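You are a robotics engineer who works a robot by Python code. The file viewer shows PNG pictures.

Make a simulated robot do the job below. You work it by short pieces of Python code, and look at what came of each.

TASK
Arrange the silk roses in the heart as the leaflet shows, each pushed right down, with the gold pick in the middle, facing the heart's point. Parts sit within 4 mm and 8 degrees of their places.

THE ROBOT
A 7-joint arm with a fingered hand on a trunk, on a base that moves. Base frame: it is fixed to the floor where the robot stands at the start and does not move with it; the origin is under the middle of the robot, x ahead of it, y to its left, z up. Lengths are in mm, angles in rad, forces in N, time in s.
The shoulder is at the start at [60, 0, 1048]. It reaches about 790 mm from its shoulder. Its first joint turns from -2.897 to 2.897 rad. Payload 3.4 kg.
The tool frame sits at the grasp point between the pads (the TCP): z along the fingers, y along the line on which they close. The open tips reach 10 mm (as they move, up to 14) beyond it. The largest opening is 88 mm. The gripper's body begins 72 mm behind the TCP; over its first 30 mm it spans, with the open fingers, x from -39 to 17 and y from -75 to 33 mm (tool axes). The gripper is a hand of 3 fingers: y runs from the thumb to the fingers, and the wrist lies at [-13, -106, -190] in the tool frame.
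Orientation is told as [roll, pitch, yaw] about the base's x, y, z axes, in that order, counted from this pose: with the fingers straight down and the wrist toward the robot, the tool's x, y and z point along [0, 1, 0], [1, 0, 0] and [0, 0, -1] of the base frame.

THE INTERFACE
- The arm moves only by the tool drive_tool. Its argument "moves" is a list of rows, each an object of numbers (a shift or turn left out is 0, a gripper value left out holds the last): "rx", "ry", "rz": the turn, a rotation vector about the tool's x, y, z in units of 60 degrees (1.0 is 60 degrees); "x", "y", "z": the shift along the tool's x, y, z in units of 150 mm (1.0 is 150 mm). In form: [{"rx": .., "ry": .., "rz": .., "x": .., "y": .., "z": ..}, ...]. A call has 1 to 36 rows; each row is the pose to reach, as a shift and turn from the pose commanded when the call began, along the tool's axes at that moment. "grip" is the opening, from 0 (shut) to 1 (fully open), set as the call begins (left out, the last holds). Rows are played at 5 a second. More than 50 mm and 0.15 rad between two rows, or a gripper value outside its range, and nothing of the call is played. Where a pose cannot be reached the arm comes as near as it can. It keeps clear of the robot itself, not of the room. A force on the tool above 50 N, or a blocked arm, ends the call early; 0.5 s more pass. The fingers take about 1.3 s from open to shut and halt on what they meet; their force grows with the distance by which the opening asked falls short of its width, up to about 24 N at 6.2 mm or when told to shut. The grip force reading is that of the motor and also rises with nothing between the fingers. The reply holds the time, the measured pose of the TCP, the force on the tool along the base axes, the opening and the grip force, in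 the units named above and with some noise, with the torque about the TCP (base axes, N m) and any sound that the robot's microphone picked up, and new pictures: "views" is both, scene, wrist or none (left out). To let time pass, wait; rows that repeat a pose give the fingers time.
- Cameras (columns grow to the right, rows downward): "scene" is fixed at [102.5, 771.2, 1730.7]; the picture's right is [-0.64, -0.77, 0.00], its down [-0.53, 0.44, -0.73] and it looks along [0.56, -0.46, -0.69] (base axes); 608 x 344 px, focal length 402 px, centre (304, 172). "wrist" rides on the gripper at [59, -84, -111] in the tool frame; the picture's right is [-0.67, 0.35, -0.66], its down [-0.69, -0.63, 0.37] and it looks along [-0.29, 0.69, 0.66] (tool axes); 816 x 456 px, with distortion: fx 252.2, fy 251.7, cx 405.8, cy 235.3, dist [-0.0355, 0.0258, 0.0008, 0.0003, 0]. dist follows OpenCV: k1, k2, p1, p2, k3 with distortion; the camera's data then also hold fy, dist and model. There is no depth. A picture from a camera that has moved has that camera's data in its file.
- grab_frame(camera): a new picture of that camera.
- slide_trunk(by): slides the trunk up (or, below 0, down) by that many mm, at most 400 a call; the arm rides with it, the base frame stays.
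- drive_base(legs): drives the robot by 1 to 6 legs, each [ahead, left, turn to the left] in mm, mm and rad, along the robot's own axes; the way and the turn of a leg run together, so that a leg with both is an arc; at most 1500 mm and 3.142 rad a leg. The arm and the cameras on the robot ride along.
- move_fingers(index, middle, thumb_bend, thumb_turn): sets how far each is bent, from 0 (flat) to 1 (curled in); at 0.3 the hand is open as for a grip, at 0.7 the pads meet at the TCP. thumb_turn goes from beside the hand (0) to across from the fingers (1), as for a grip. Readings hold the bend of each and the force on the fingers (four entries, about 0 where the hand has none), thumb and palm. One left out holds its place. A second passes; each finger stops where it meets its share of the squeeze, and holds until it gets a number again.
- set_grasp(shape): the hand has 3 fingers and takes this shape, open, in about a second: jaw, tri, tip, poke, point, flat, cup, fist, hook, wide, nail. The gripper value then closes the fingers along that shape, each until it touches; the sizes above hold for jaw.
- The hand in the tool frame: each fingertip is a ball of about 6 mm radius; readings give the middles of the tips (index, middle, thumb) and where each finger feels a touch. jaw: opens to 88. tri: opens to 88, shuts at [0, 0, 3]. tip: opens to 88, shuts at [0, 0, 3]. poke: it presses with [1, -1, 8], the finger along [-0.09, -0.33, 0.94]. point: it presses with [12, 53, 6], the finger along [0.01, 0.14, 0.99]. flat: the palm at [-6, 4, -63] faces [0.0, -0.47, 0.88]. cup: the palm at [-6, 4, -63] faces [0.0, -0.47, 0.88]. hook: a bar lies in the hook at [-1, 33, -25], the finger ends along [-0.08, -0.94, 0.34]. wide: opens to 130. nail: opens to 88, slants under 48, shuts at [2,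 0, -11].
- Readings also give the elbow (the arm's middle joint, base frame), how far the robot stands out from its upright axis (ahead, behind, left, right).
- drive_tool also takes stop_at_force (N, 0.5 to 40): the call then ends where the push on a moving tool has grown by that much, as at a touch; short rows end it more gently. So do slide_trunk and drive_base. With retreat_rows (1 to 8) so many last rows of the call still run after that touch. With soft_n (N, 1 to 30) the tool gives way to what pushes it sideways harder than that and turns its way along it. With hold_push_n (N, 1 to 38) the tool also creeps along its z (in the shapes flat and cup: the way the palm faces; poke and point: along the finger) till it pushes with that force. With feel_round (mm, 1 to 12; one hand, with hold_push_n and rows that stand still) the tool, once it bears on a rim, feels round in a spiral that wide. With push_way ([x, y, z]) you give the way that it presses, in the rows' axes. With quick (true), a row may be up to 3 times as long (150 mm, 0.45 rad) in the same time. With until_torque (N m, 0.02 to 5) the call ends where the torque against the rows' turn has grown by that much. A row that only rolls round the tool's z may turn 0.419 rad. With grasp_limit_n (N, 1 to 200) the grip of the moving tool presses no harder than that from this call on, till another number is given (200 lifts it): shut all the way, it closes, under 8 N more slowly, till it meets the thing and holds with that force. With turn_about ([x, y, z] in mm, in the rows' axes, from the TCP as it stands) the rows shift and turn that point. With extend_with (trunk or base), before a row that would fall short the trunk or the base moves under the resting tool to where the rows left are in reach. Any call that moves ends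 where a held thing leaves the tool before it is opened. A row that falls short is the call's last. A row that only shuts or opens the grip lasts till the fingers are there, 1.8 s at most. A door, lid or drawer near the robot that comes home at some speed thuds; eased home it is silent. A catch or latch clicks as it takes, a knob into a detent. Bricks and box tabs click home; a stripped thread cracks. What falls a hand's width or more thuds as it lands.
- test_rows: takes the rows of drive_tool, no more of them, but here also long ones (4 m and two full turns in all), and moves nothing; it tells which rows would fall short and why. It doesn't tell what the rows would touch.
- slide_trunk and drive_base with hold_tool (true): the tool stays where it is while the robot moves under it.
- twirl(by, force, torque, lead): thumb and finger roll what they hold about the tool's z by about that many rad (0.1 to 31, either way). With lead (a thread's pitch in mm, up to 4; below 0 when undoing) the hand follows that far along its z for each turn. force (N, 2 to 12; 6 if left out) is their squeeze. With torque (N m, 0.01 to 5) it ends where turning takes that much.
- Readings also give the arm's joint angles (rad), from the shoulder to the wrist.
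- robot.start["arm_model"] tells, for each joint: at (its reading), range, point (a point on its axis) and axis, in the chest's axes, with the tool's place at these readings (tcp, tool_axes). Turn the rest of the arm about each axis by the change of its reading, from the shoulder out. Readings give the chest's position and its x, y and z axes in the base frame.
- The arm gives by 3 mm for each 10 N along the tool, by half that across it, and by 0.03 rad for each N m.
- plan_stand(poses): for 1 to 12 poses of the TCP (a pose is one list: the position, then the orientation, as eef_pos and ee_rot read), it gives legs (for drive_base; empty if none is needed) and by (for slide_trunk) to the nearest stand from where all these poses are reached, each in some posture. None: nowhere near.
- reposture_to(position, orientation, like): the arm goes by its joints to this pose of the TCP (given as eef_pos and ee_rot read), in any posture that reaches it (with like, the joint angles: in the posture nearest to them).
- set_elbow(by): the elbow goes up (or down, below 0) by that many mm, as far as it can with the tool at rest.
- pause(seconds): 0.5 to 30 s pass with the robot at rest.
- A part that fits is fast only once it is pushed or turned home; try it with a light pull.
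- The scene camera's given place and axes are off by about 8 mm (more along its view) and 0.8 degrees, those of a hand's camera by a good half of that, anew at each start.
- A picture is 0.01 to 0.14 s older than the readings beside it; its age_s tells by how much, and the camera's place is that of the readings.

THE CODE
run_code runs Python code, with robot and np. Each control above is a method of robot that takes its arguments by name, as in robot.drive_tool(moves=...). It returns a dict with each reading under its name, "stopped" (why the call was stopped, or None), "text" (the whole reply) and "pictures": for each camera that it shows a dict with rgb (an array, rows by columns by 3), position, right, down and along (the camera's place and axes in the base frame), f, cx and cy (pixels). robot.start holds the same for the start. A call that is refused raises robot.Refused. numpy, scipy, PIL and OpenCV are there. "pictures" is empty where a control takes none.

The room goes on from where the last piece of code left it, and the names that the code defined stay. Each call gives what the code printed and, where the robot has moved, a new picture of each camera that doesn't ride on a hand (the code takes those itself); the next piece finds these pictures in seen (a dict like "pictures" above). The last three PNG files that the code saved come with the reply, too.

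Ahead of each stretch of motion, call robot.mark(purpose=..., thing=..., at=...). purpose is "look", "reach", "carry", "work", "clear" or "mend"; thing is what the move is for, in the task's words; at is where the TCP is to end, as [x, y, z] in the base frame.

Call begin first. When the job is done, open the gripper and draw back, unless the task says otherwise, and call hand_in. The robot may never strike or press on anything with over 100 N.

Request:
begin()

```text
The code runs in /workdir/runs/start0.
time_s: 0.0
eef_pos: [409.7, -282.9, 1073.5]
ee_rot: [0.001, 0.001, 0.001]
contact_force: [0.4, 0.4, -0.3]
moment: [0.0, -0.02, -0.01]
grip_width: 87.5
finger_force: 0.1
shape: jaw
bend: [0.3, 0.3, 0.3, 0.97]
finger forces: [0.0, 0.0, 0.0, 0.0, 0.0, 0.0]
fingertips: [[4.6, 48.4, 2.1], [-8.9, 49.9, 2.4], [-0.6, -49.5, 0.7]]
joint angles: [0.824, 0.152, -0.065, 1.648, 0.604, 0.988, -1.133]
elbow: [107.5, -57.6, 1296.1]
trunk travel left (down, up): [-521.0, 69.0]
robot x, y, heading: [-2.3, -3.8, 0.004]
stands out: [473.0, 245.0, 237.0, 346.0]
chest position: [-0.5, 0.5, 1046.4]
chest axes: [[1.0, 0.0, 0.0005], [0.0, 1.0, -0.0001], [-0.0005, 0.0001, 1.0]]
at 0 s; pictures: scene
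```

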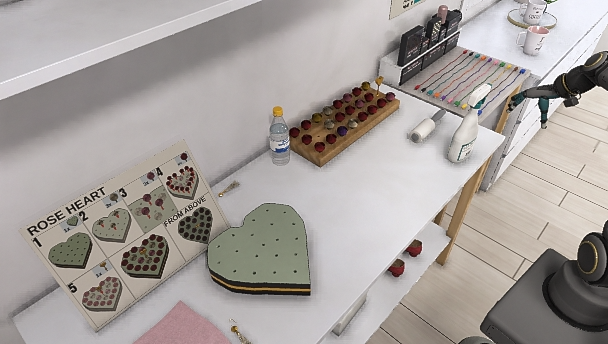

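```python
from PIL import Image
import cv2, os
print(robot.start.keys())
for k,v in robot.start.items():
    if k not in ('pictures','text'): print(k, v)
p=robot.start['pictures']['scene']
print({k:v for k,v in p.items() if k!='rgb'})
def save(rgb,name,box=None,s=1):
    im=Image.fromarray(np.asarray(rgb).astype(np.uint8))
    if box: im=im.crop(box)
    if s!=1: im=im.resize((int(im.width*s),int(im.height*s)),Image.LANCZOS)
    im.save(name)
save(p['rgb'],'s0.png',None,2.5)
save(p['rgb'],'s0_leaf.png',(10,130,240,340),5)
w=robot.grab_frame(camera='wrist')
print(w.keys())
save(w['pictures']['wrist']['rgb'],'w0.png',None,1.5)
```

```text
dict_keys(['stopped', 'text', 'time_s', 'eef_pos', 'ee_rot', 'contact_force', 'moment', 'grip_width', 'finger_force', 'shape', 'bend', 'finger forces', 'fingertips', 'joint angles', 'elbow', 'trunk travel left (down, up)', 'robot x, y, heading', 'stands out', 'chest position', 'chest axes', 'pictures', 'arm_model'])
stopped None
time_s 0.0
eef_pos [409.7, -282.9, 1073.5]
ee_rot [0.001, 0.001, 0.001]
contact_force [0.4, 0.4, -0.3]
moment [0.0, -0.02, -0.01]
grip_width 87.5
finger_force 0.1
shape jaw
bend [0.3, 0.3, 0.3, 0.97]
finger forces [0.0, 0.0, 0.0, 0.0, 0.0, 0.0]
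fingertips [[4.6, 48.4, 2.1], [-8.9, 49.9, 2.4], [-0.6, -49.5, 0.7]]
joint angles [0.824, 0.152, -0.065, 1.648, 0.604, 0.988, -1.133]
elbow [107.5, -57.6, 1296.1]
trunk travel left (down, up) [-521.0, 69.0]
robot x, y, heading [-2.3, -3.8, 0.004]
stands out [473.0, 245.0, 237.0, 346.0]
chest position [-0.5, 0.5, 1046.4]
chest axes [[1.0, 0.0, 0.0005], [0.0, 1.0, -0.0001], [-0.0005, 0.0001, 1.0]]
arm_model {'at': [0.8238, 0.15149, -0.06388, 1.64777, 0.60353, 0.98838, -1.13272], 'range': [[-2.86234, 2.86234], [-1.46608, 2.05949], [-2.56563, 2.56563], [0.03491, 2.56563], [-2.86234, 2.86234], [-2.00713, 2.00713], [-3.00197, 3.00197]], 'point': [[60.4, -0.1, -153.2], [60.5, -0.1, 0.3], [68.6, -8.8, 77.5], [108.7, -55.2, 252.5], [174.9, -136.2, 263.4], [304.5, -296.0, 215.5], [346.6, -296.0, 159.6]], 'axis': [[-0.0005, 0.0001, -1.0], [0.7337, 0.6795, -0.0003], [0.103, -0.1108, 0.9885], [0.7751, 0.6318, -0.01], [0.6137, -0.7564, -0.2265], [0.7236, 0.424, 0.5446], [0.6013, 0.0, -0.799]], 'slides': [False, False, False, False, False, False, False], 'tcp': [410.3, -283.3, 25.7], 'tool_axes': [[0.0001, 1.0, 0.0], [1.0, -0.0001, -0.0006], [-0.0006, 0.0, -1.0]]}
{'position': array([ 102.5,  771.2, 1730.7]), 'right': array([-0.6402, -0.7682,  0.    ]), 'down': array([-0.5285,  0.4404, -0.7258]), 'along': array([ 0.5576, -0.4646, -0.6879]), 'f': 402.5, 'cx': 304.0, 'cy': 172.0, 'age_s': 0.095}
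dict_keys(['stopped', 'text', 'taken', 'pictures'])
at 0 s; pictures: s0.png, s0_leaf.png, w0.png
```

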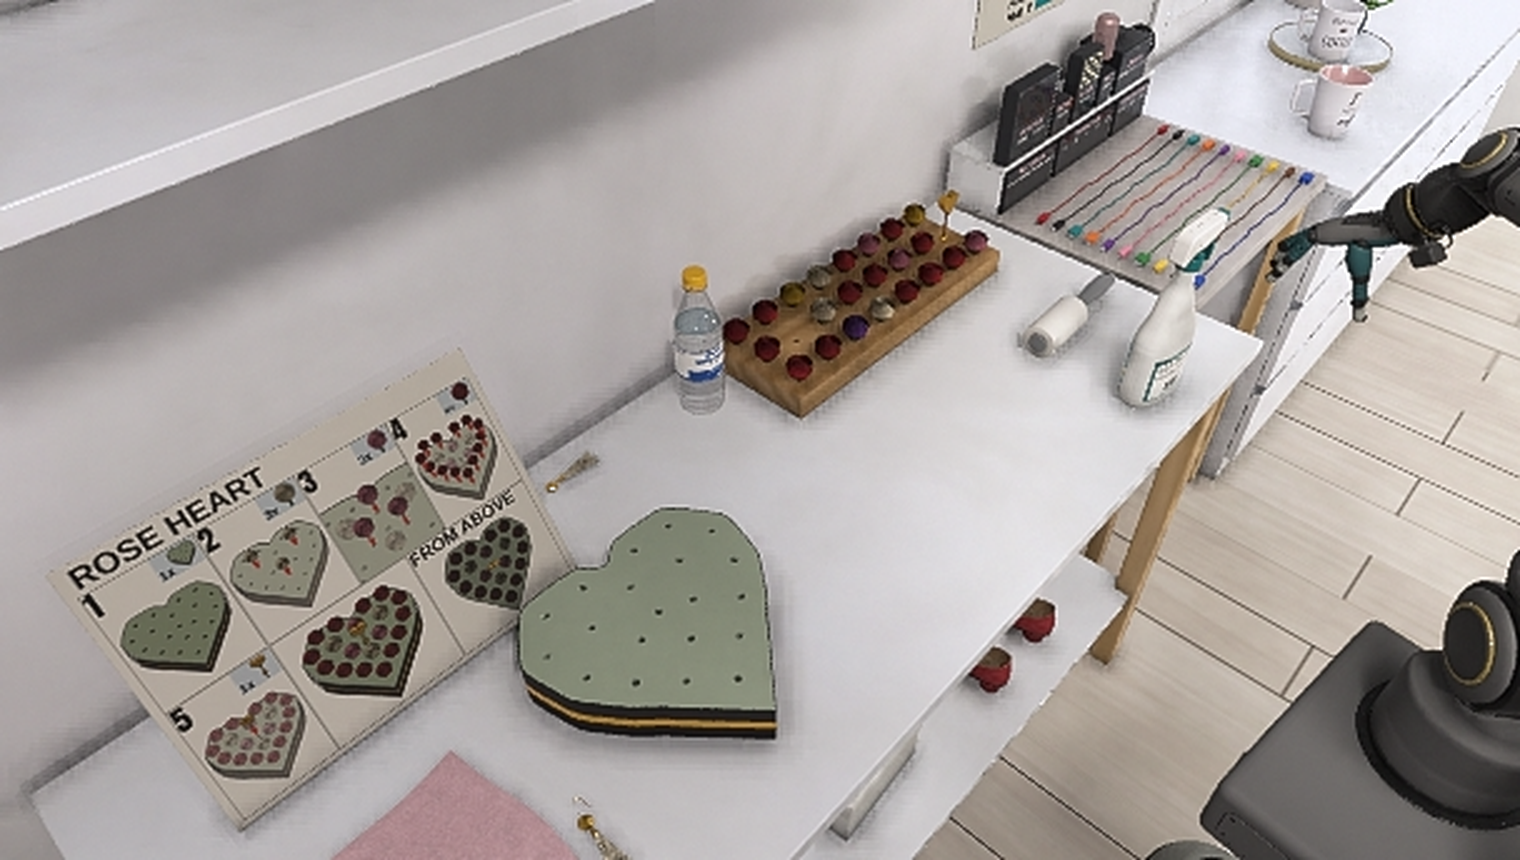

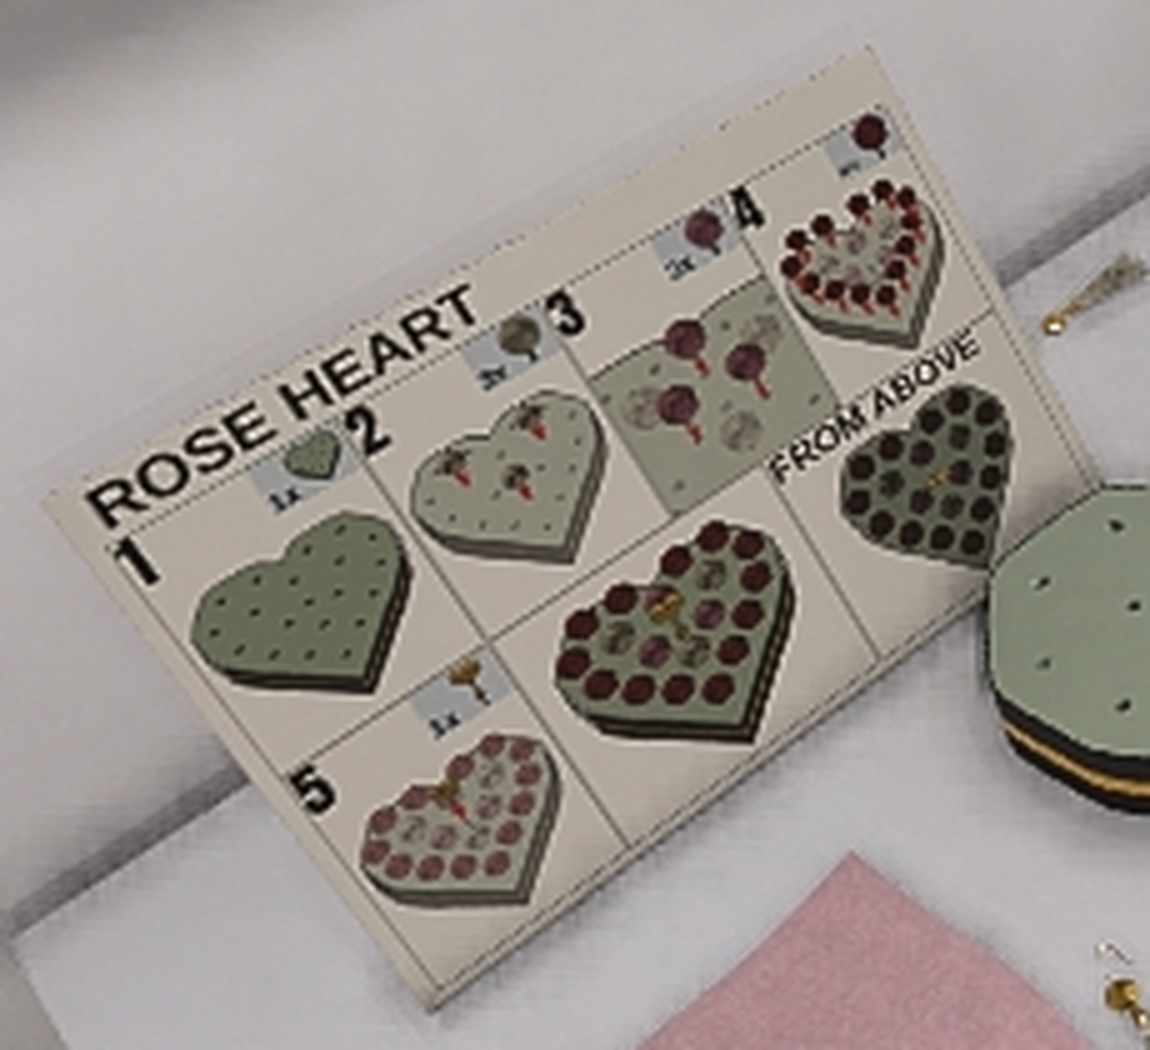

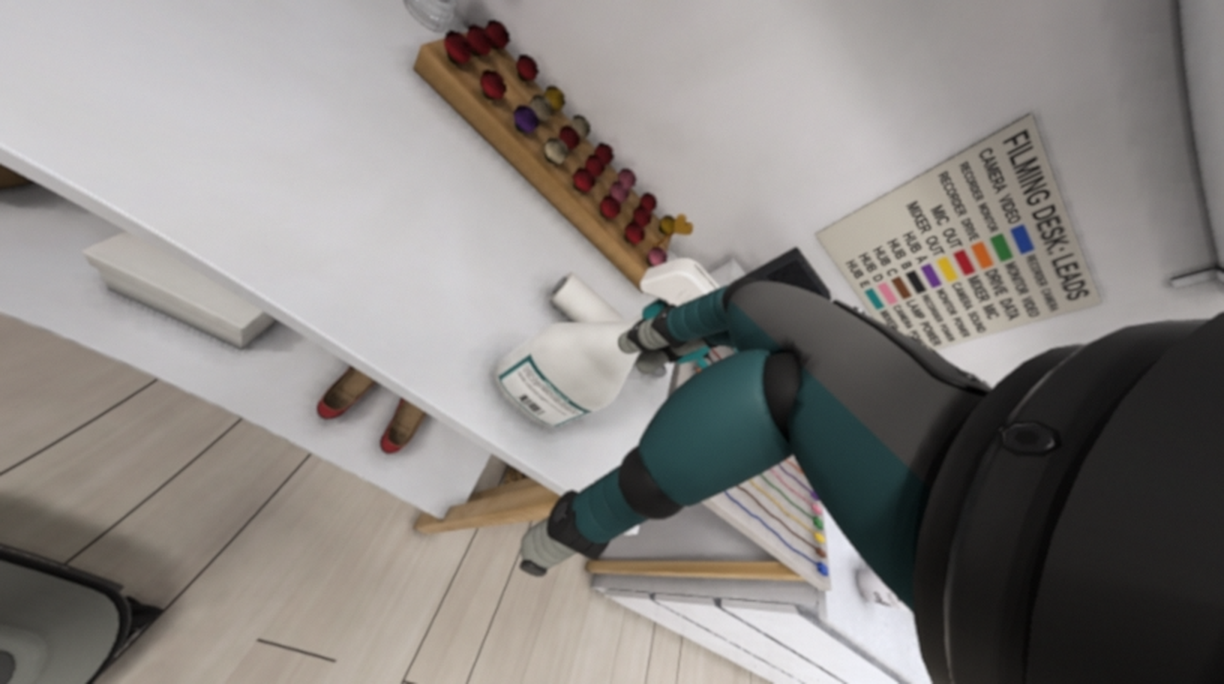

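```python
from scipy.spatial.transform import Rotation as Rot
from scipy.optimize import least_squares
import time
def grab(cam,n=1):
    ps=[robot.grab_frame(camera=cam)['pictures'][cam] for _ in range(n)]
    p=dict(ps[0]); p['rgb']=np.mean([q['rgb'].astype(float) for q in ps],0)
    for k in ('position','right','down','along'): p[k]=np.mean([q[k] for q in ps],0)
    return p
S0=grab('scene',12); W0=grab('wrist',8)
print({k:v for k,v in W0.items() if k!='rgb'})
def camR(p):
    R=np.array([p['right'],p['down'],p['along']]).T
    u,s,vt=np.linalg.svd(R); return u@vt
def Kd(p):
    K=np.array([[p['f'],0,p['cx']],[0,p.get('fy',p['f']),p['cy']],[0,0,1.]])
    return K,np.array(p.get('dist',[0,0,0,0,0]),float)
def ray(p,uv):
    K,d=Kd(p); q=cv2.undistortPointsIter(np.array(uv,float).reshape(-1,1,2),K,d,None,None,(3,50,1e-9)).reshape(-1,2)
    v=np.c_[q,np.ones(len(q))]@camR(p).T
    return v/np.linalg.norm(v,axis=1)[:,None]
def proj(p,X):
    K,d=Kd(p); X=np.array(X,float).reshape(-1,3)
    c=(X-p['position'])@camR(p)
    return cv2.projectPoints(c.reshape(-1,1,3),np.zeros(3),np.zeros(3),K,d)[0].reshape(-1,2)
def onz(p,uv,z):
    v=ray(p,uv); t=(z-p['position'][2])/v[:,2]
    return p['position']+v*t[:,None]
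def tri(obs):
    A=np.zeros((3,3));b=np.zeros(3)
    for p,uv in obs:
        v=ray(p,uv)[0]; M=np.eye(3)-np.outer(v,v); A+=M;b+=M@p['position']
    X=np.linalg.solve(A,b)
    return X,[np.linalg.norm(np.cross(X-p['position'],ray(p,uv)[0])) for p,uv in obs]
save(S0['rgb'],'a.png',(270,60,420,180),8)
save(S0['rgb'],'b.png',(10,130,240,340),5)
save(W0['rgb'],'c.png',(260,0,480,200),5)
```

```text
{'position': array([ 325.4, -223.9, 1183.3]), 'right': array([ 0.3473, -0.6702,  0.656 ]), 'down': array([-0.6302, -0.6847, -0.366 ]), 'along': array([ 0.6944, -0.2863, -0.6601]), 'f': 252.2, 'cx': 405.8, 'cy': 235.3, 'fy': 251.7, 'dist': array([-0.0355,  0.0258,  0.0008,  0.0003,  0.    ]), 'model': 'radial', 'age_s': 0.11}
at 0 s; pictures: a.png, b.png, c.png
```

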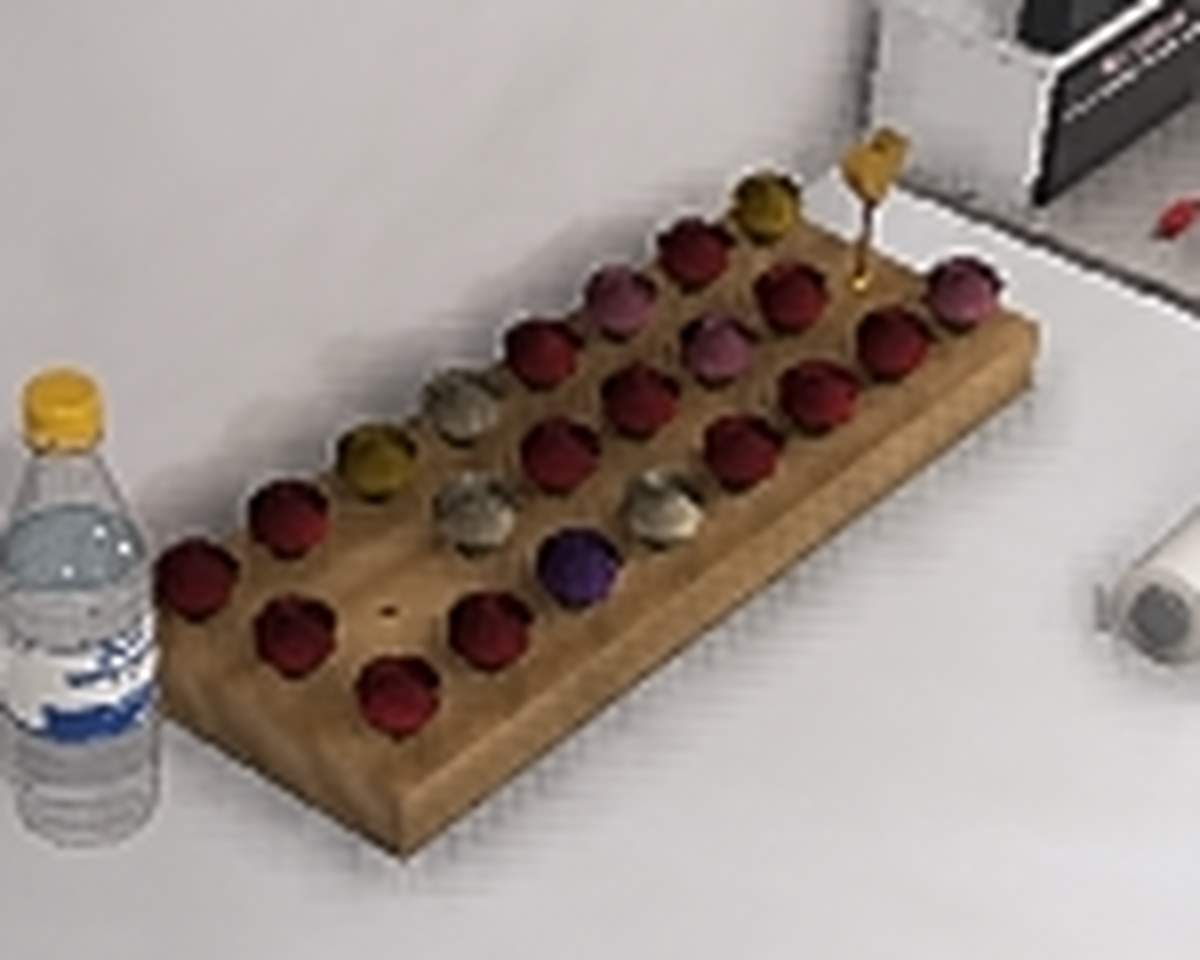

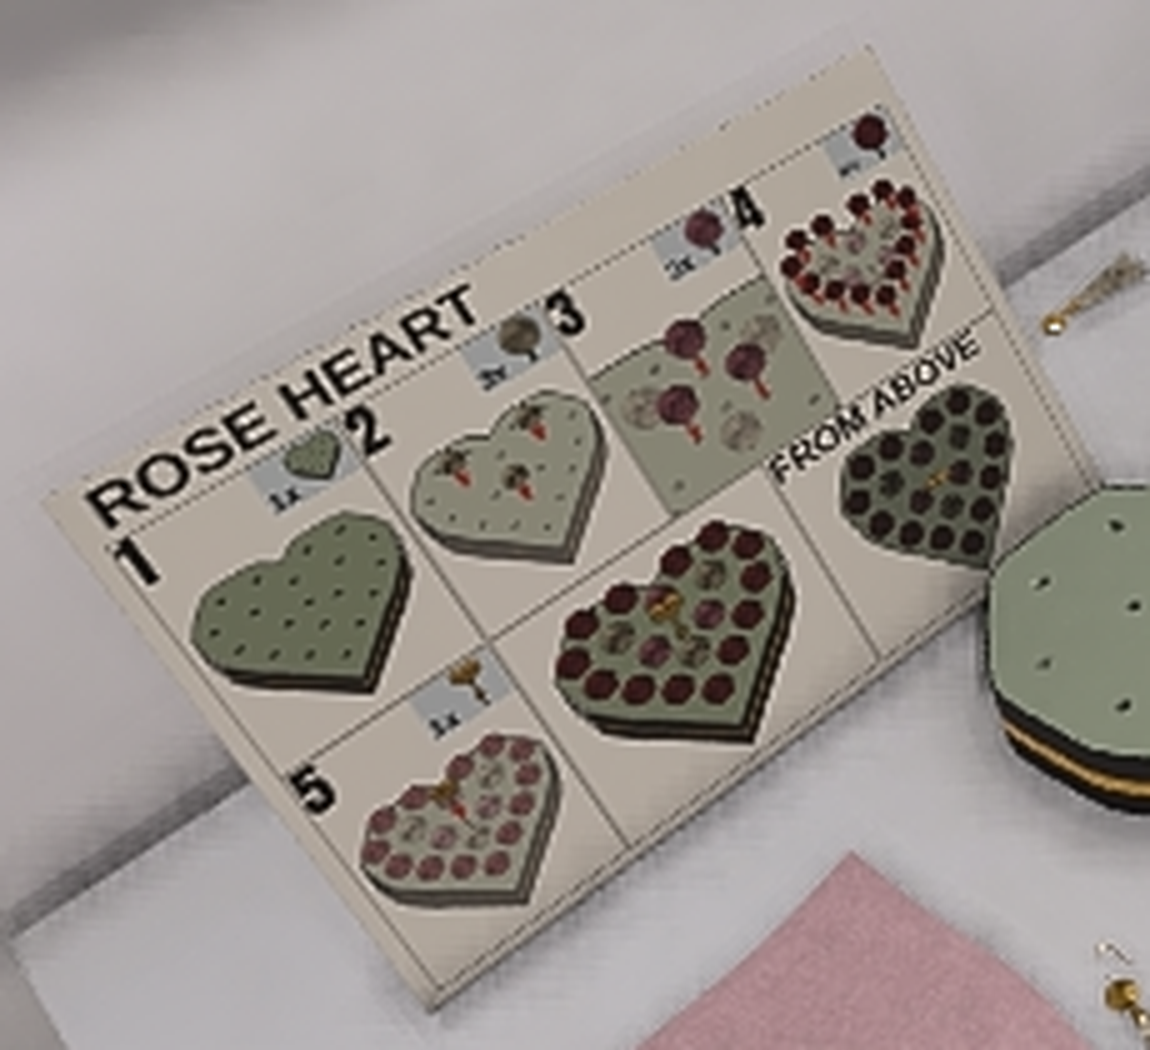

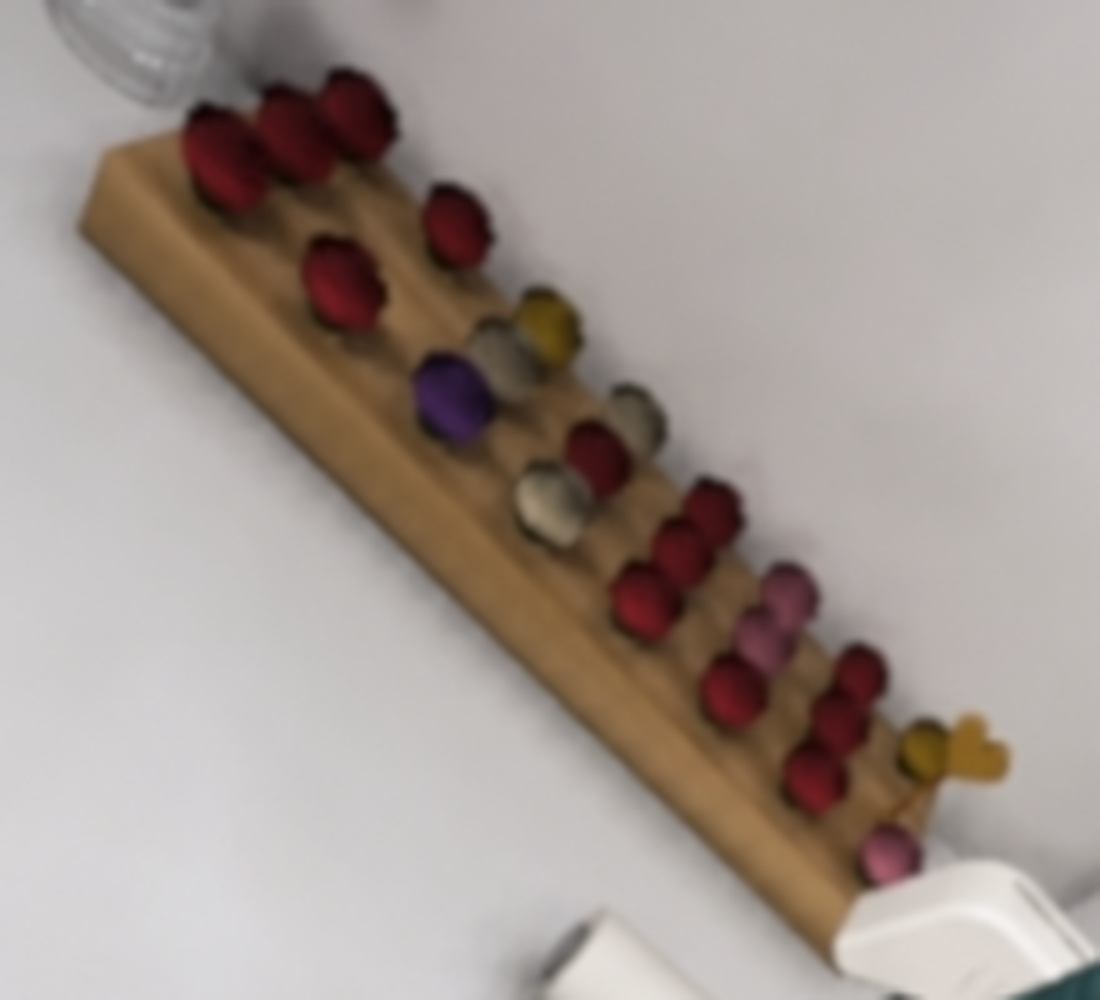

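```python
def uc(pt,org,s): return (np.array(pt,float))/s+np.array(org)-0.5
sa={0:[(398,695),(489,629),(578,567),(662,508),(741,450),(818,396),(893,343),(964,291)],
1:[(295,634),None,(474,511),(559,453),(640,400),(718,347),(792,296),None],
2:[(196,578),(288,517),(376,459),(462,404),(542,351),(620,299),(694,252),(766,205)]}
wa={0:[(228,157),(343,283),(453,397),(553,503),(646,600),(733,690),(815,777),(890,853)],
1:[(298,133),None,(505,357),(597,459),(683,552),(763,638),(838,720),None],
2:[(357,115),(457,226),(548,327),(633,422),(713,513),(789,597),(859,675),(926,748)]}
np.set_printoptions(precision=1,suppress=True,linewidth=150)
for r in range(3):
    for c in range(8):
        if sa[r][c] is None: continue
        X,e=tri([(S0,uc(sa[r][c],(270,60),8)),(W0,uc(wa[r][c],(260,0),5))])
        print(r,c,X,np.array(e))
print('corner bottom',tri([(S0,uc((402,858),(270,60),8)),(W0,uc((80,228),(260,0),5))]))
print('corner top',tri([(S0,uc((402,797),(270,60),8)),(W0,uc((107,152),(260,0),5))]))
print('pick',tri([(S0,uc((874,165),(270,60),8)),(W0,uc((975,752),(260,0),5))]))
save(S0['rgb'],'a.png',(195,190,325,305),8)
```

```text
0 0 [876.3  59.8 859.3] [3.1 3.1]
0 1 [883.3   1.  859.1] [2. 2.]
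0 2 [890.2 -58.8 859.5] [2.2 2.2]
0 3 [ 897.3 -118.1  859.3] [2. 2.]
0 4 [ 904.9 -177.   859.5] [1.5 1.5]
0 5 [ 911.5 -235.5  860.1] [1.5 1.5]
0 6 [ 918.5 -295.2  860.3] [1.1 1.1]
0 7 [ 923.7 -351.7  862.9] [0.5 0.5]
1 0 [935.   67.3 859.8] [3. 3.]
1 2 [949.6 -50.8 860.6] [2.6 2.6]
1 3 [ 956.9 -110.6  860.2] [1.9 1.9]
1 4 [ 963.6 -169.4  860.2] [2.1 2.1]
1 5 [ 969.7 -227.7  861.2] [1.7 1.7]
1 6 [ 976.7 -286.3  861.4] [1.1 1.1]
2 0 [993.6  74.9 858.8] [2.8 2.8]
2 1 [1001.4   15.3  859.1] [2.6 2.6]
2 2 [1008.5  -43.6  859.7] [2.3 2.3]
2 3 [1014.8 -102.8  860.1] [2. 2.]
2 4 [1023.3 -162.5  859.1] [1.4 1.4]
2 5 [1030.9 -222.1  859.4] [1. 1.]
2 6 [1037.9 -280.4  859.3] [1. 1.]
2 7 [1044.4 -338.6  860.3] [0.9 0.9]
corner bottom (array([843.6,  84.8, 803.3]), [np.float64(3.0166800898480397), np.float64(3.016680089848184)])
corner top (array([844.4,  85.1, 837.6]), [np.float64(3.033011824170279), np.float64(3.033011824170148)])
pick (array([ 986.2, -347.2,  906.5]), [np.float64(0.845861449470706), np.float64(0.8458614494701906)])
at 0 s; pictures: a.png
```

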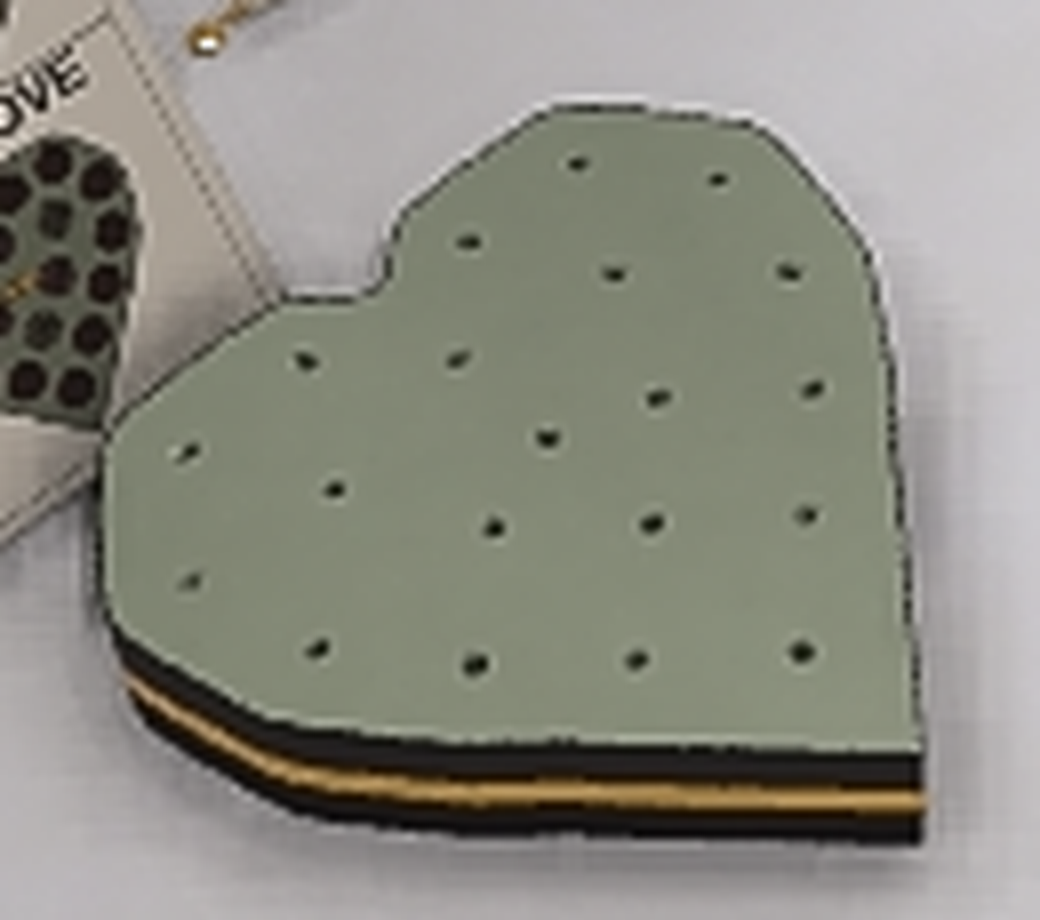

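```python
hp=[(577,163),(718,179),(469,241),(614,274),(789,272),(306,360),(458,359),(658,398),(813,388),(188,452),(335,489),(547,438),(494,527),(652,523),(806,515),(191,581),(318,649),(476,664),(637,659),(802,653)]
hs=np.array([uc(q,(195,190),8) for q in hp])
Xb=onz(S0,[uc((921,843),(195,190),8)],803)[0]; print('tip bottom',Xb)
for z in (835,840,845,850): print(z,onz(S0,[uc((921,752),(195,190),8)],z))
H0=onz(S0,hs,845); print(H0)
for n,q,z in [('table front right',(1260,342),803),('table front',(790,859),803),('table back left',(27,790),803),('leaf bl',(243,828),803),('leaf br',(575,565),803),('bottle',(700,398),803),('spray',(1148,385),803),('roller',(1045,345),825),('table back',(670,370),803),('table back right',(950,208),803)]:
    print(n,onz(S0,[uc(q,(0,0),2.5)],z))
print('bottle top',[ (z,onz(S0,[uc((693,272),(0,0),2.5)],z)) for z in (950,980,1000,1020)])
print('spray top',[ (z,onz(S0,[uc((1200,228),(0,0),2.5)],z)) for z in (1000,1030,1060)])
print('shelf',[ (z,onz(S0,[uc((0,250),(0,0),2.5),uc((655,0),(0,0),2.5)],z)) for z in (1250,1300,1350,1400)])
import matplotlib; matplotlib.use('Agg'); import matplotlib.pyplot as plt
plt.figure(figsize=(7,7)); plt.scatter(-H0[:,1],H0[:,0]); 
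for i,h in enumerate(H0): plt.text(-h[1],h[0],str(i))
plt.axis('equal'); plt.savefig('a.png')
```

```text
tip bottom [497.6 423.5 803. ]
835 [[507.8 415.2 835. ]]
840 [[505.5 417.1 840. ]]
845 [[503.3 419.1 845. ]]
850 [[501.  421.1 850. ]]
[[766.9 359.1 845. ]
 [728.  324.4 845. ]
 [761.8 410.2 845. ]
 [716.7 379.5 845. ]
 [677.9 331.6 845. ]
 [753.9 483.3 845. ]
 [720.8 442.9 845. ]
 [663.6 400.1 845. ]
 [633.1 357.  845. ]
 [746.5 534.5 845. ]
 [702.3 504.8 845. ]
 [674.2 438.8 845. ]
 [656.2 473.  845. ]
 [624.3 432.2 845. ]
 [594.3 391.4 845. ]
 [701.8 560.2 845. ]
 [653.9 542.5 845. ]
 [617.3 507.  845. ]
 [586.1 466.8 845. ]
 [554.4 425.2 845. ]]
table front right [[ 529.7 -544.7  803. ]]
table front [[395.4 492.5 803. ]]
table back left [[ 922.  1019.1  803. ]]
leaf bl [[749.1 870.9 803. ]]
leaf br [[819.  459.1 803. ]]
bottle [[960.4 167.  803. ]]
spray [[ 578.4 -334.5  803. ]]
roller [[ 713.8 -269.5  825. ]]
table back [[1036.1  163.4  803. ]]
table back right [[1079.2 -472.6  803. ]]
bottle top [(950, array([[1035.2,  114.2,  950. ]])), (980, array([[999.4, 139.5, 980. ]])), (1000, array([[ 975.5,  156.3, 1000. ]])), (1020, array([[ 951.6,  173.2, 1020. ]]))]
spray top [(1000, array([[ 622.4, -428.2, 1000. ]])), (1030, array([[ 601.1, -379. , 1030. ]])), (1060, array([[ 579.8, -329.7, 1060. ]]))]
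shelf [(1250, array([[1083.5,  803.3, 1250. ],
       [1188.8,   41.3, 1250. ]])), (1300, array([[ 981.5,  800. , 1300. ],
       [1075.8,  117.2, 1300. ]])), (1350, array([[ 879.4,  796.6, 1350. ],
       [ 962.8,  193.1, 1350. ]])), (1400, array([[ 777.4,  793.3, 1400. ],
       [ 849.8,  269. , 1400. ]]))]
Traceback (most recent call last):
  File "code4", line 12, in <module>
    import matplotlib; matplotlib.use('Agg'); import matplotlib.pyplot as plt
    ^^^^^^^^^^^^^^^^^
ModuleNotFoundError: No module named 'matplotlib'
at 0 s; pictures: none, as the robot has not moved
```

```python
np.set_printoptions(precision=1,suppress=True,linewidth=150)
save(S0['rgb'],'a.png',(320,150,608,344),4.5)
save(W0['rgb'],'b.png',(0,60,460,456),2.6)
for pitch in (0,-0.35,-0.52,-0.7):
    for nm,ps in (('back row',[[1000,15,865],[1038,-280,865]]),('mid',[[950,-50,865],[720,440,900]]),('all',[[993,75,865],[1038,-280,865],[986,-347,905],[746,534,900],[702,560,900]])):
        poses=[]
        for q in ps:
            yaw=np.arctan2(q[1]+50,q[0]-250)
            poses.append(q+[0,pitch,float(yaw)])
        try:
            r=robot.plan_stand(poses=poses); print(pitch,nm,r['text'])
        except Exception as e: print(pitch,nm,e)
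```

```text
0 back row legs: None
by: None
0 mid legs: None
by: None
0 all legs: None
by: None
-0.35 back row legs: None
by: None
-0.35 mid legs: None
by: None
-0.35 all legs: None
by: None
-0.52 back row legs: None
by: None
-0.52 mid legs: [[225.0, -75.0, 0.0], [0.0, 0.0, 1.571]]
by: 0.0
-0.52 all legs: None
by: None
-0.7 back row legs: None
by: None
-0.7 mid legs: [[150.0, 0.0, 0.0]]
by: -100.0
-0.7 all legs: None
by: None
at 0 s; pictures: scene, a.png, b.png
```

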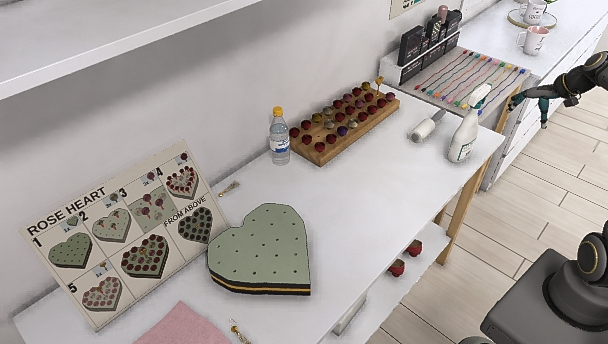

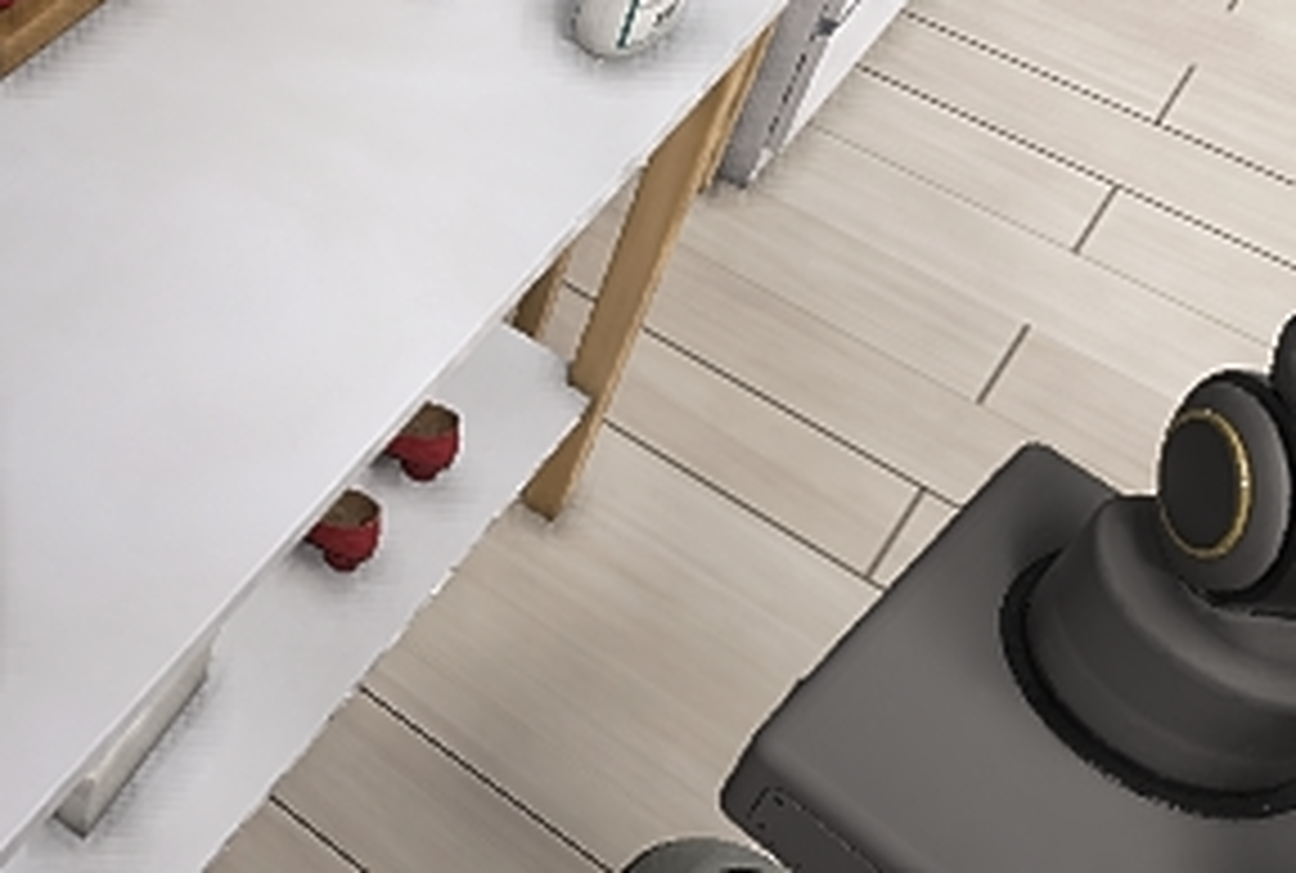

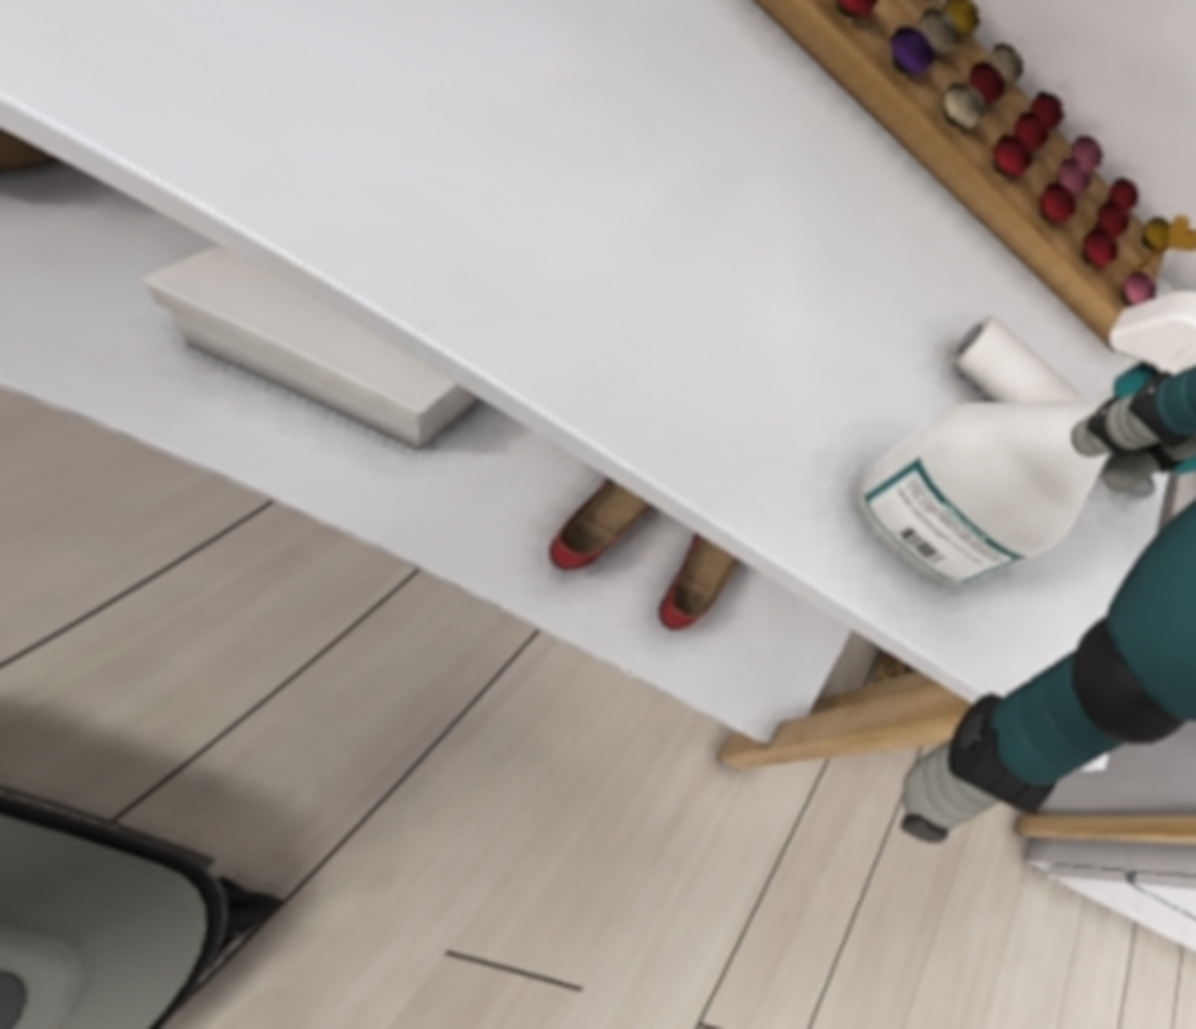

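```python
print('shelf corner',tri([(S0,uc((590,400),(320,150),4.5)),(W0,uc((765,742),(0,60),2.6))]))
print('leg foot',tri([(S0,uc((550,520),(320,150),4.5)),(W0,uc((728,767),(0,60),2.6))]))
for z in (150,200,250): print(z,onz(W0,[uc(q,(0,60),2.6) for q in [(0,385),(420,572),(765,742)]],z))
print('table edge',onz(W0,[uc(q,(0,60),2.6) for q in [(0,100),(480,375),(850,610)]],803))
for z in (100,200,250,300): print('base',z,onz(W0,[uc(q,(0,60),2.6) for q in [(0,790),(210,860),(280,905),(225,925),(170,1020)]],z))
for z in (850,880,900):print('chest',z,onz(S0,[uc(q,(320,150),4.5) for q in [(1030,442),(722,800)]],z))
AM=robot.start['arm_model']
q0=np.array(AM['at']); PT=np.array(AM['point']); AX=np.array(AM['axis']); AX/=np.linalg.norm(AX,axis=1)[:,None]
QR=np.array(AM['range']); T0p=np.array(AM['tcp']); T0R=np.array(AM['tool_axes']).T
def fk(q,full=False):
    R=np.eye(3);t=np.zeros(3);pts=[];axs=[]
    for i in range(7):
        pts.append(R@PT[i]+t); axs.append(R@AX[i])
        Ri=Rot.from_rotvec(AX[i]*(q[i]-q0[i])).as_matrix()
        t=R@(PT[i]-Ri@PT[i])+t; R=R@Ri
    if full: return R@T0p+t,R@T0R,np.array(pts),np.array(axs)
    return R@T0p+t,R@T0R
np.set_printoptions(precision=3,suppress=True)
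p,R,pts,axs=fk(np.zeros(7),True); print(p,R,pts,axs,sep='\n')
```

```text
shelf corner (array([ 542.3, -465. ,  244.9]), [np.float64(3.2770621129087663), np.float64(3.277062112908711)])
leg foot (array([ 546.4, -506.2,  -16.4]), [np.float64(2.1599274650475557), np.float64(2.1599274650475357)])
150 [[ 473.   291.1  150. ]
 [ 508.6  -35.   150. ]
 [ 567.9 -489.2  150. ]]
200 [[ 465.9  266.2  200. ]
 [ 499.8  -44.2  200. ]
 [ 556.2 -476.3  200. ]]
250 [[ 458.7  241.3  250. ]
 [ 490.9  -53.3  250. ]
 [ 544.5 -463.5  250. ]]
table edge [[ 454.3   55.1  803. ]
 [ 473.3  -97.5  803. ]
 [ 499.6 -317.6  803. ]]
base 100 [[ 250.3   13.1  100. ]
 [ 250.2 -130.7  100. ]
 [ 240.3 -202.1  100. ]
 [ 219.5 -183.5  100. ]
 [ 167.  -214.5  100. ]]
base 200 [[ 257.2   -8.8  200. ]
 [ 257.1 -139.3  200. ]
 [ 248.2 -204.1  200. ]
 [ 229.2 -187.2  200. ]
 [ 181.6 -215.4  200. ]]
base 250 [[ 260.7  -19.8  250. ]
 [ 260.6 -143.6  250. ]
 [ 252.1 -205.1  250. ]
 [ 234.1 -189.1  250. ]
 [ 188.9 -215.8  250. ]]
base 300 [[ 264.2  -30.7  300. ]
 [ 264.1 -147.9  300. ]
 [ 256.  -206.2  300. ]
 [ 239.  -191.   300. ]
 [ 196.2 -216.3  300. ]]
chest 850 [[ 176.7 -134.9  850. ]
 [ 169.7  197.5  850. ]]
chest 880 [[ 174.2 -104.   880. ]
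 [ 167.4  217.   880. ]]
chest 900 [[172.5 -83.4 900. ]
 [165.9 230.  900. ]]
[ 90.414  12.581 786.597]
[[ 0.    -0.798  0.602]
 [ 1.    -0.    -0.   ]
 [ 0.     0.602  0.798]]
[[  60.4     -0.1   -153.2  ]
 [  60.481   -0.088    0.3  ]
 [  60.589   -0.087   78.41 ]
 [  94.852   -0.081  260.651]
 [  60.583   -0.061  360.089]
 [  60.697   -0.128  571.339]
 [  60.721   -0.109  641.319]]
[[-0.     0.    -1.   ]
 [-0.     1.     0.   ]
 [ 0.    -0.     1.   ]
 [-0.     1.     0.   ]
 [ 0.    -0.     1.   ]
 [-0.     1.     0.   ]
 [ 0.001 -0.     1.   ]]
at 0 s; pictures: none, as the robot has not moved
```

```python
np.set_printoptions(precision=1,suppress=True,linewidth=150)
TH=0.125; nn=np.array([np.cos(TH),np.sin(TH),0]); tt=np.array([-np.sin(TH),np.cos(TH),0]); zz=np.array([0,0,1.])
def NT(n,t,z): return n*nn+t*tt+z*zz
for pitch in (0,-0.35,-0.52):
  for n in (877,900,920,937,960,980,997,1020):
    q=NT(n,-200,862)
    r=robot.plan_stand(poses=[list(map(float,q))+[0,pitch,TH]]); print(pitch,n,r['legs'],r['by'])
save(S0['rgb'],'a.png',(490,40,608,140),9)
```

```text
0 877 [[225.0, -225.0, 0.0]] 0.0
0 900 [[225.0, -225.0, 0.0]] 0.0
0 920 None None
0 937 None None
0 960 None None
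0 980 None None
0 997 None None
0 1020 None None
-0.35 877 [[225.0, -225.0, 0.0]] 0.0
-0.35 900 [[225.0, -225.0, 0.0]] 0.0
-0.35 920 [[225.0, -225.0, 0.0]] 0.0
-0.35 937 [[225.0, -225.0, 0.0]] 0.0
-0.35 960 [[225.0, -225.0, 0.0]] 0.0
-0.35 980 None None
-0.35 997 None None
-0.35 1020 None None
-0.52 877 [[225.0, -225.0, 0.0]] 0.0
-0.52 900 [[225.0, -225.0, 0.0]] -100.0
-0.52 920 [[225.0, -225.0, 0.0]] -100.0
-0.52 937 [[225.0, -225.0, 0.0]] 0.0
-0.52 960 [[225.0, -225.0, 0.0]] 0.0
-0.52 980 [[225.0, -225.0, 0.0]] 0.0
-0.52 997 None None
-0.52 1020 None None
at 0 s; pictures: scene, a.png
```

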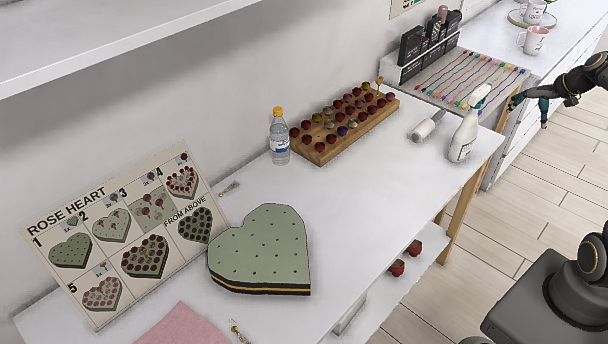

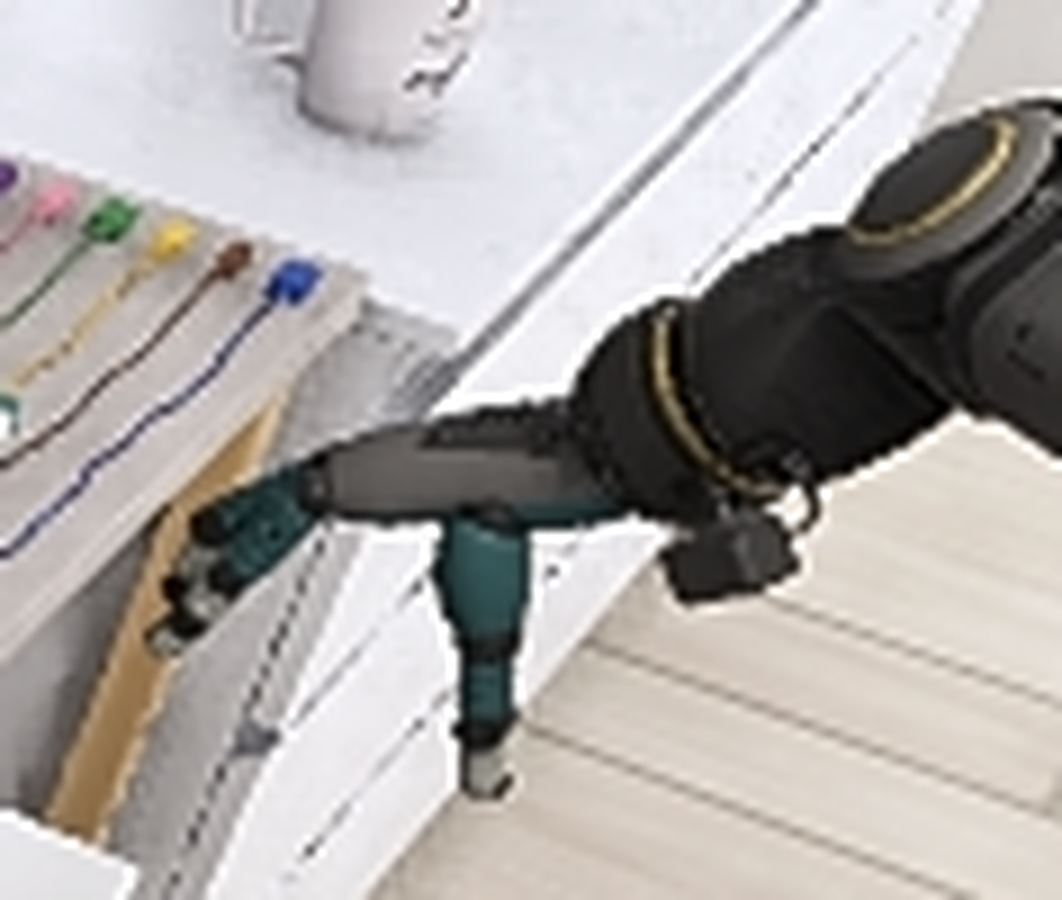

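```python
for t in (-100,0,100,200):
  for n in (880,900,915,930,945,960):
    q=NT(n,t,862)
    r=robot.plan_stand(poses=[list(map(float,q))+[0,0,TH]]); print(t,n,r['legs'],r['by'])
```

```text
-100 880 [[225.0, -225.0, 0.0]] 0.0
-100 900 None None
-100 915 None None
-100 930 None None
-100 945 None None
-100 960 None None
0 880 None None
0 900 None None
0 915 None None
0 930 None None
0 945 None None
0 960 None None
100 880 None None
100 900 None None
100 915 None None
100 930 None None
100 945 None None
100 960 None None
200 880 [[150.0, 225.0, 0.0]] 0.0
200 900 None None
200 915 None None
200 930 None None
200 945 None None
200 960 None None
at 0 s; pictures: scene
```

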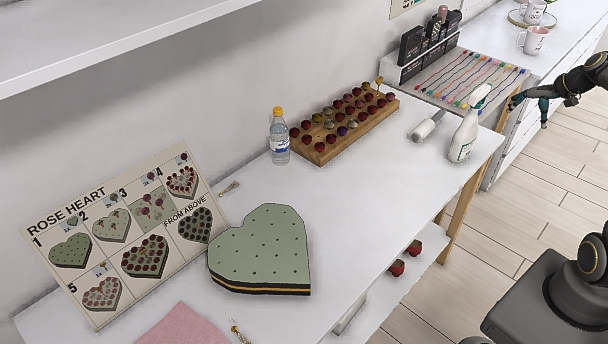

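```python
RD=np.array([[0,1,0],[1,0,0],[0,0,-1.]]).T
def eul2R(e): return Rot.from_euler('xyz',e).as_matrix()@RD
def R2eul(R): return Rot.from_matrix(R@RD.T).as_euler('xyz')
def row(p0,R0,p,R):
    d=R0.T@(np.array(p)-p0)/150; rv=Rot.from_matrix(R0.T@R).as_rotvec()/(np.pi/3)
    return dict(x=float(d[0]),y=float(d[1]),z=float(d[2]),rx=float(rv[0]),ry=float(rv[1]),rz=float(rv[2]))
p0=np.array(robot.start['eef_pos']); R0=eul2R(robot.start['ee_rot'])
WR=np.array([-13,-106,-190.])
for d in (540,550,555,560,565,570,574):
    R=eul2R([0,-0.5,0]); w=np.array([60+d,0,1047.]); p=w-R@WR
    r=robot.test_rows(moves=[row(p0,R0,p,R)]); print(d,p,r['text'])
```

```text
540 [784.1  13.  931.1] every row is in reach
fingertips at the last pose, as now bent (base frame): [[829.0, 17.0, 953.0], [830.0, 3.0, 952.0], [741.0, 12.0, 906.0]]
550 [794.1  13.  931.1] every row is in reach
fingertips at the last pose, as now bent (base frame): [[839.0, 17.0, 953.0], [840.0, 3.0, 952.0], [751.0, 12.0, 906.0]]
555 [799.1  13.  931.1] every row is in reach
fingertips at the last pose, as now bent (base frame): [[844.0, 17.0, 953.0], [845.0, 3.0, 952.0], [756.0, 12.0, 906.0]]
560 [804.1  13.  931.1] every row is in reach
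fingertips at the last pose, as now bent (base frame): [[849.0, 17.0, 953.0], [850.0, 3.0, 952.0], [761.0, 12.0, 906.0]]
565 [809.1  13.  931.1] every row is in reach
fingertips at the last pose, as now bent (base frame): [[854.0, 17.0, 953.0], [855.0, 3.0, 952.0], [766.0, 12.0, 906.0]]
570 [814.1  13.  931.1] every row is in reach
fingertips at the last pose, as now bent (base frame): [[859.0, 17.0, 953.0], [860.0, 3.0, 952.0], [771.0, 12.0, 906.0]]
574 [818.1  13.  931.1] every row is in reach
fingertips at the last pose, as now bent (base frame): [[863.0, 17.0, 953.0], [864.0, 3.0, 952.0], [775.0, 12.0, 906.0]]
at 0 s; pictures: scene
```

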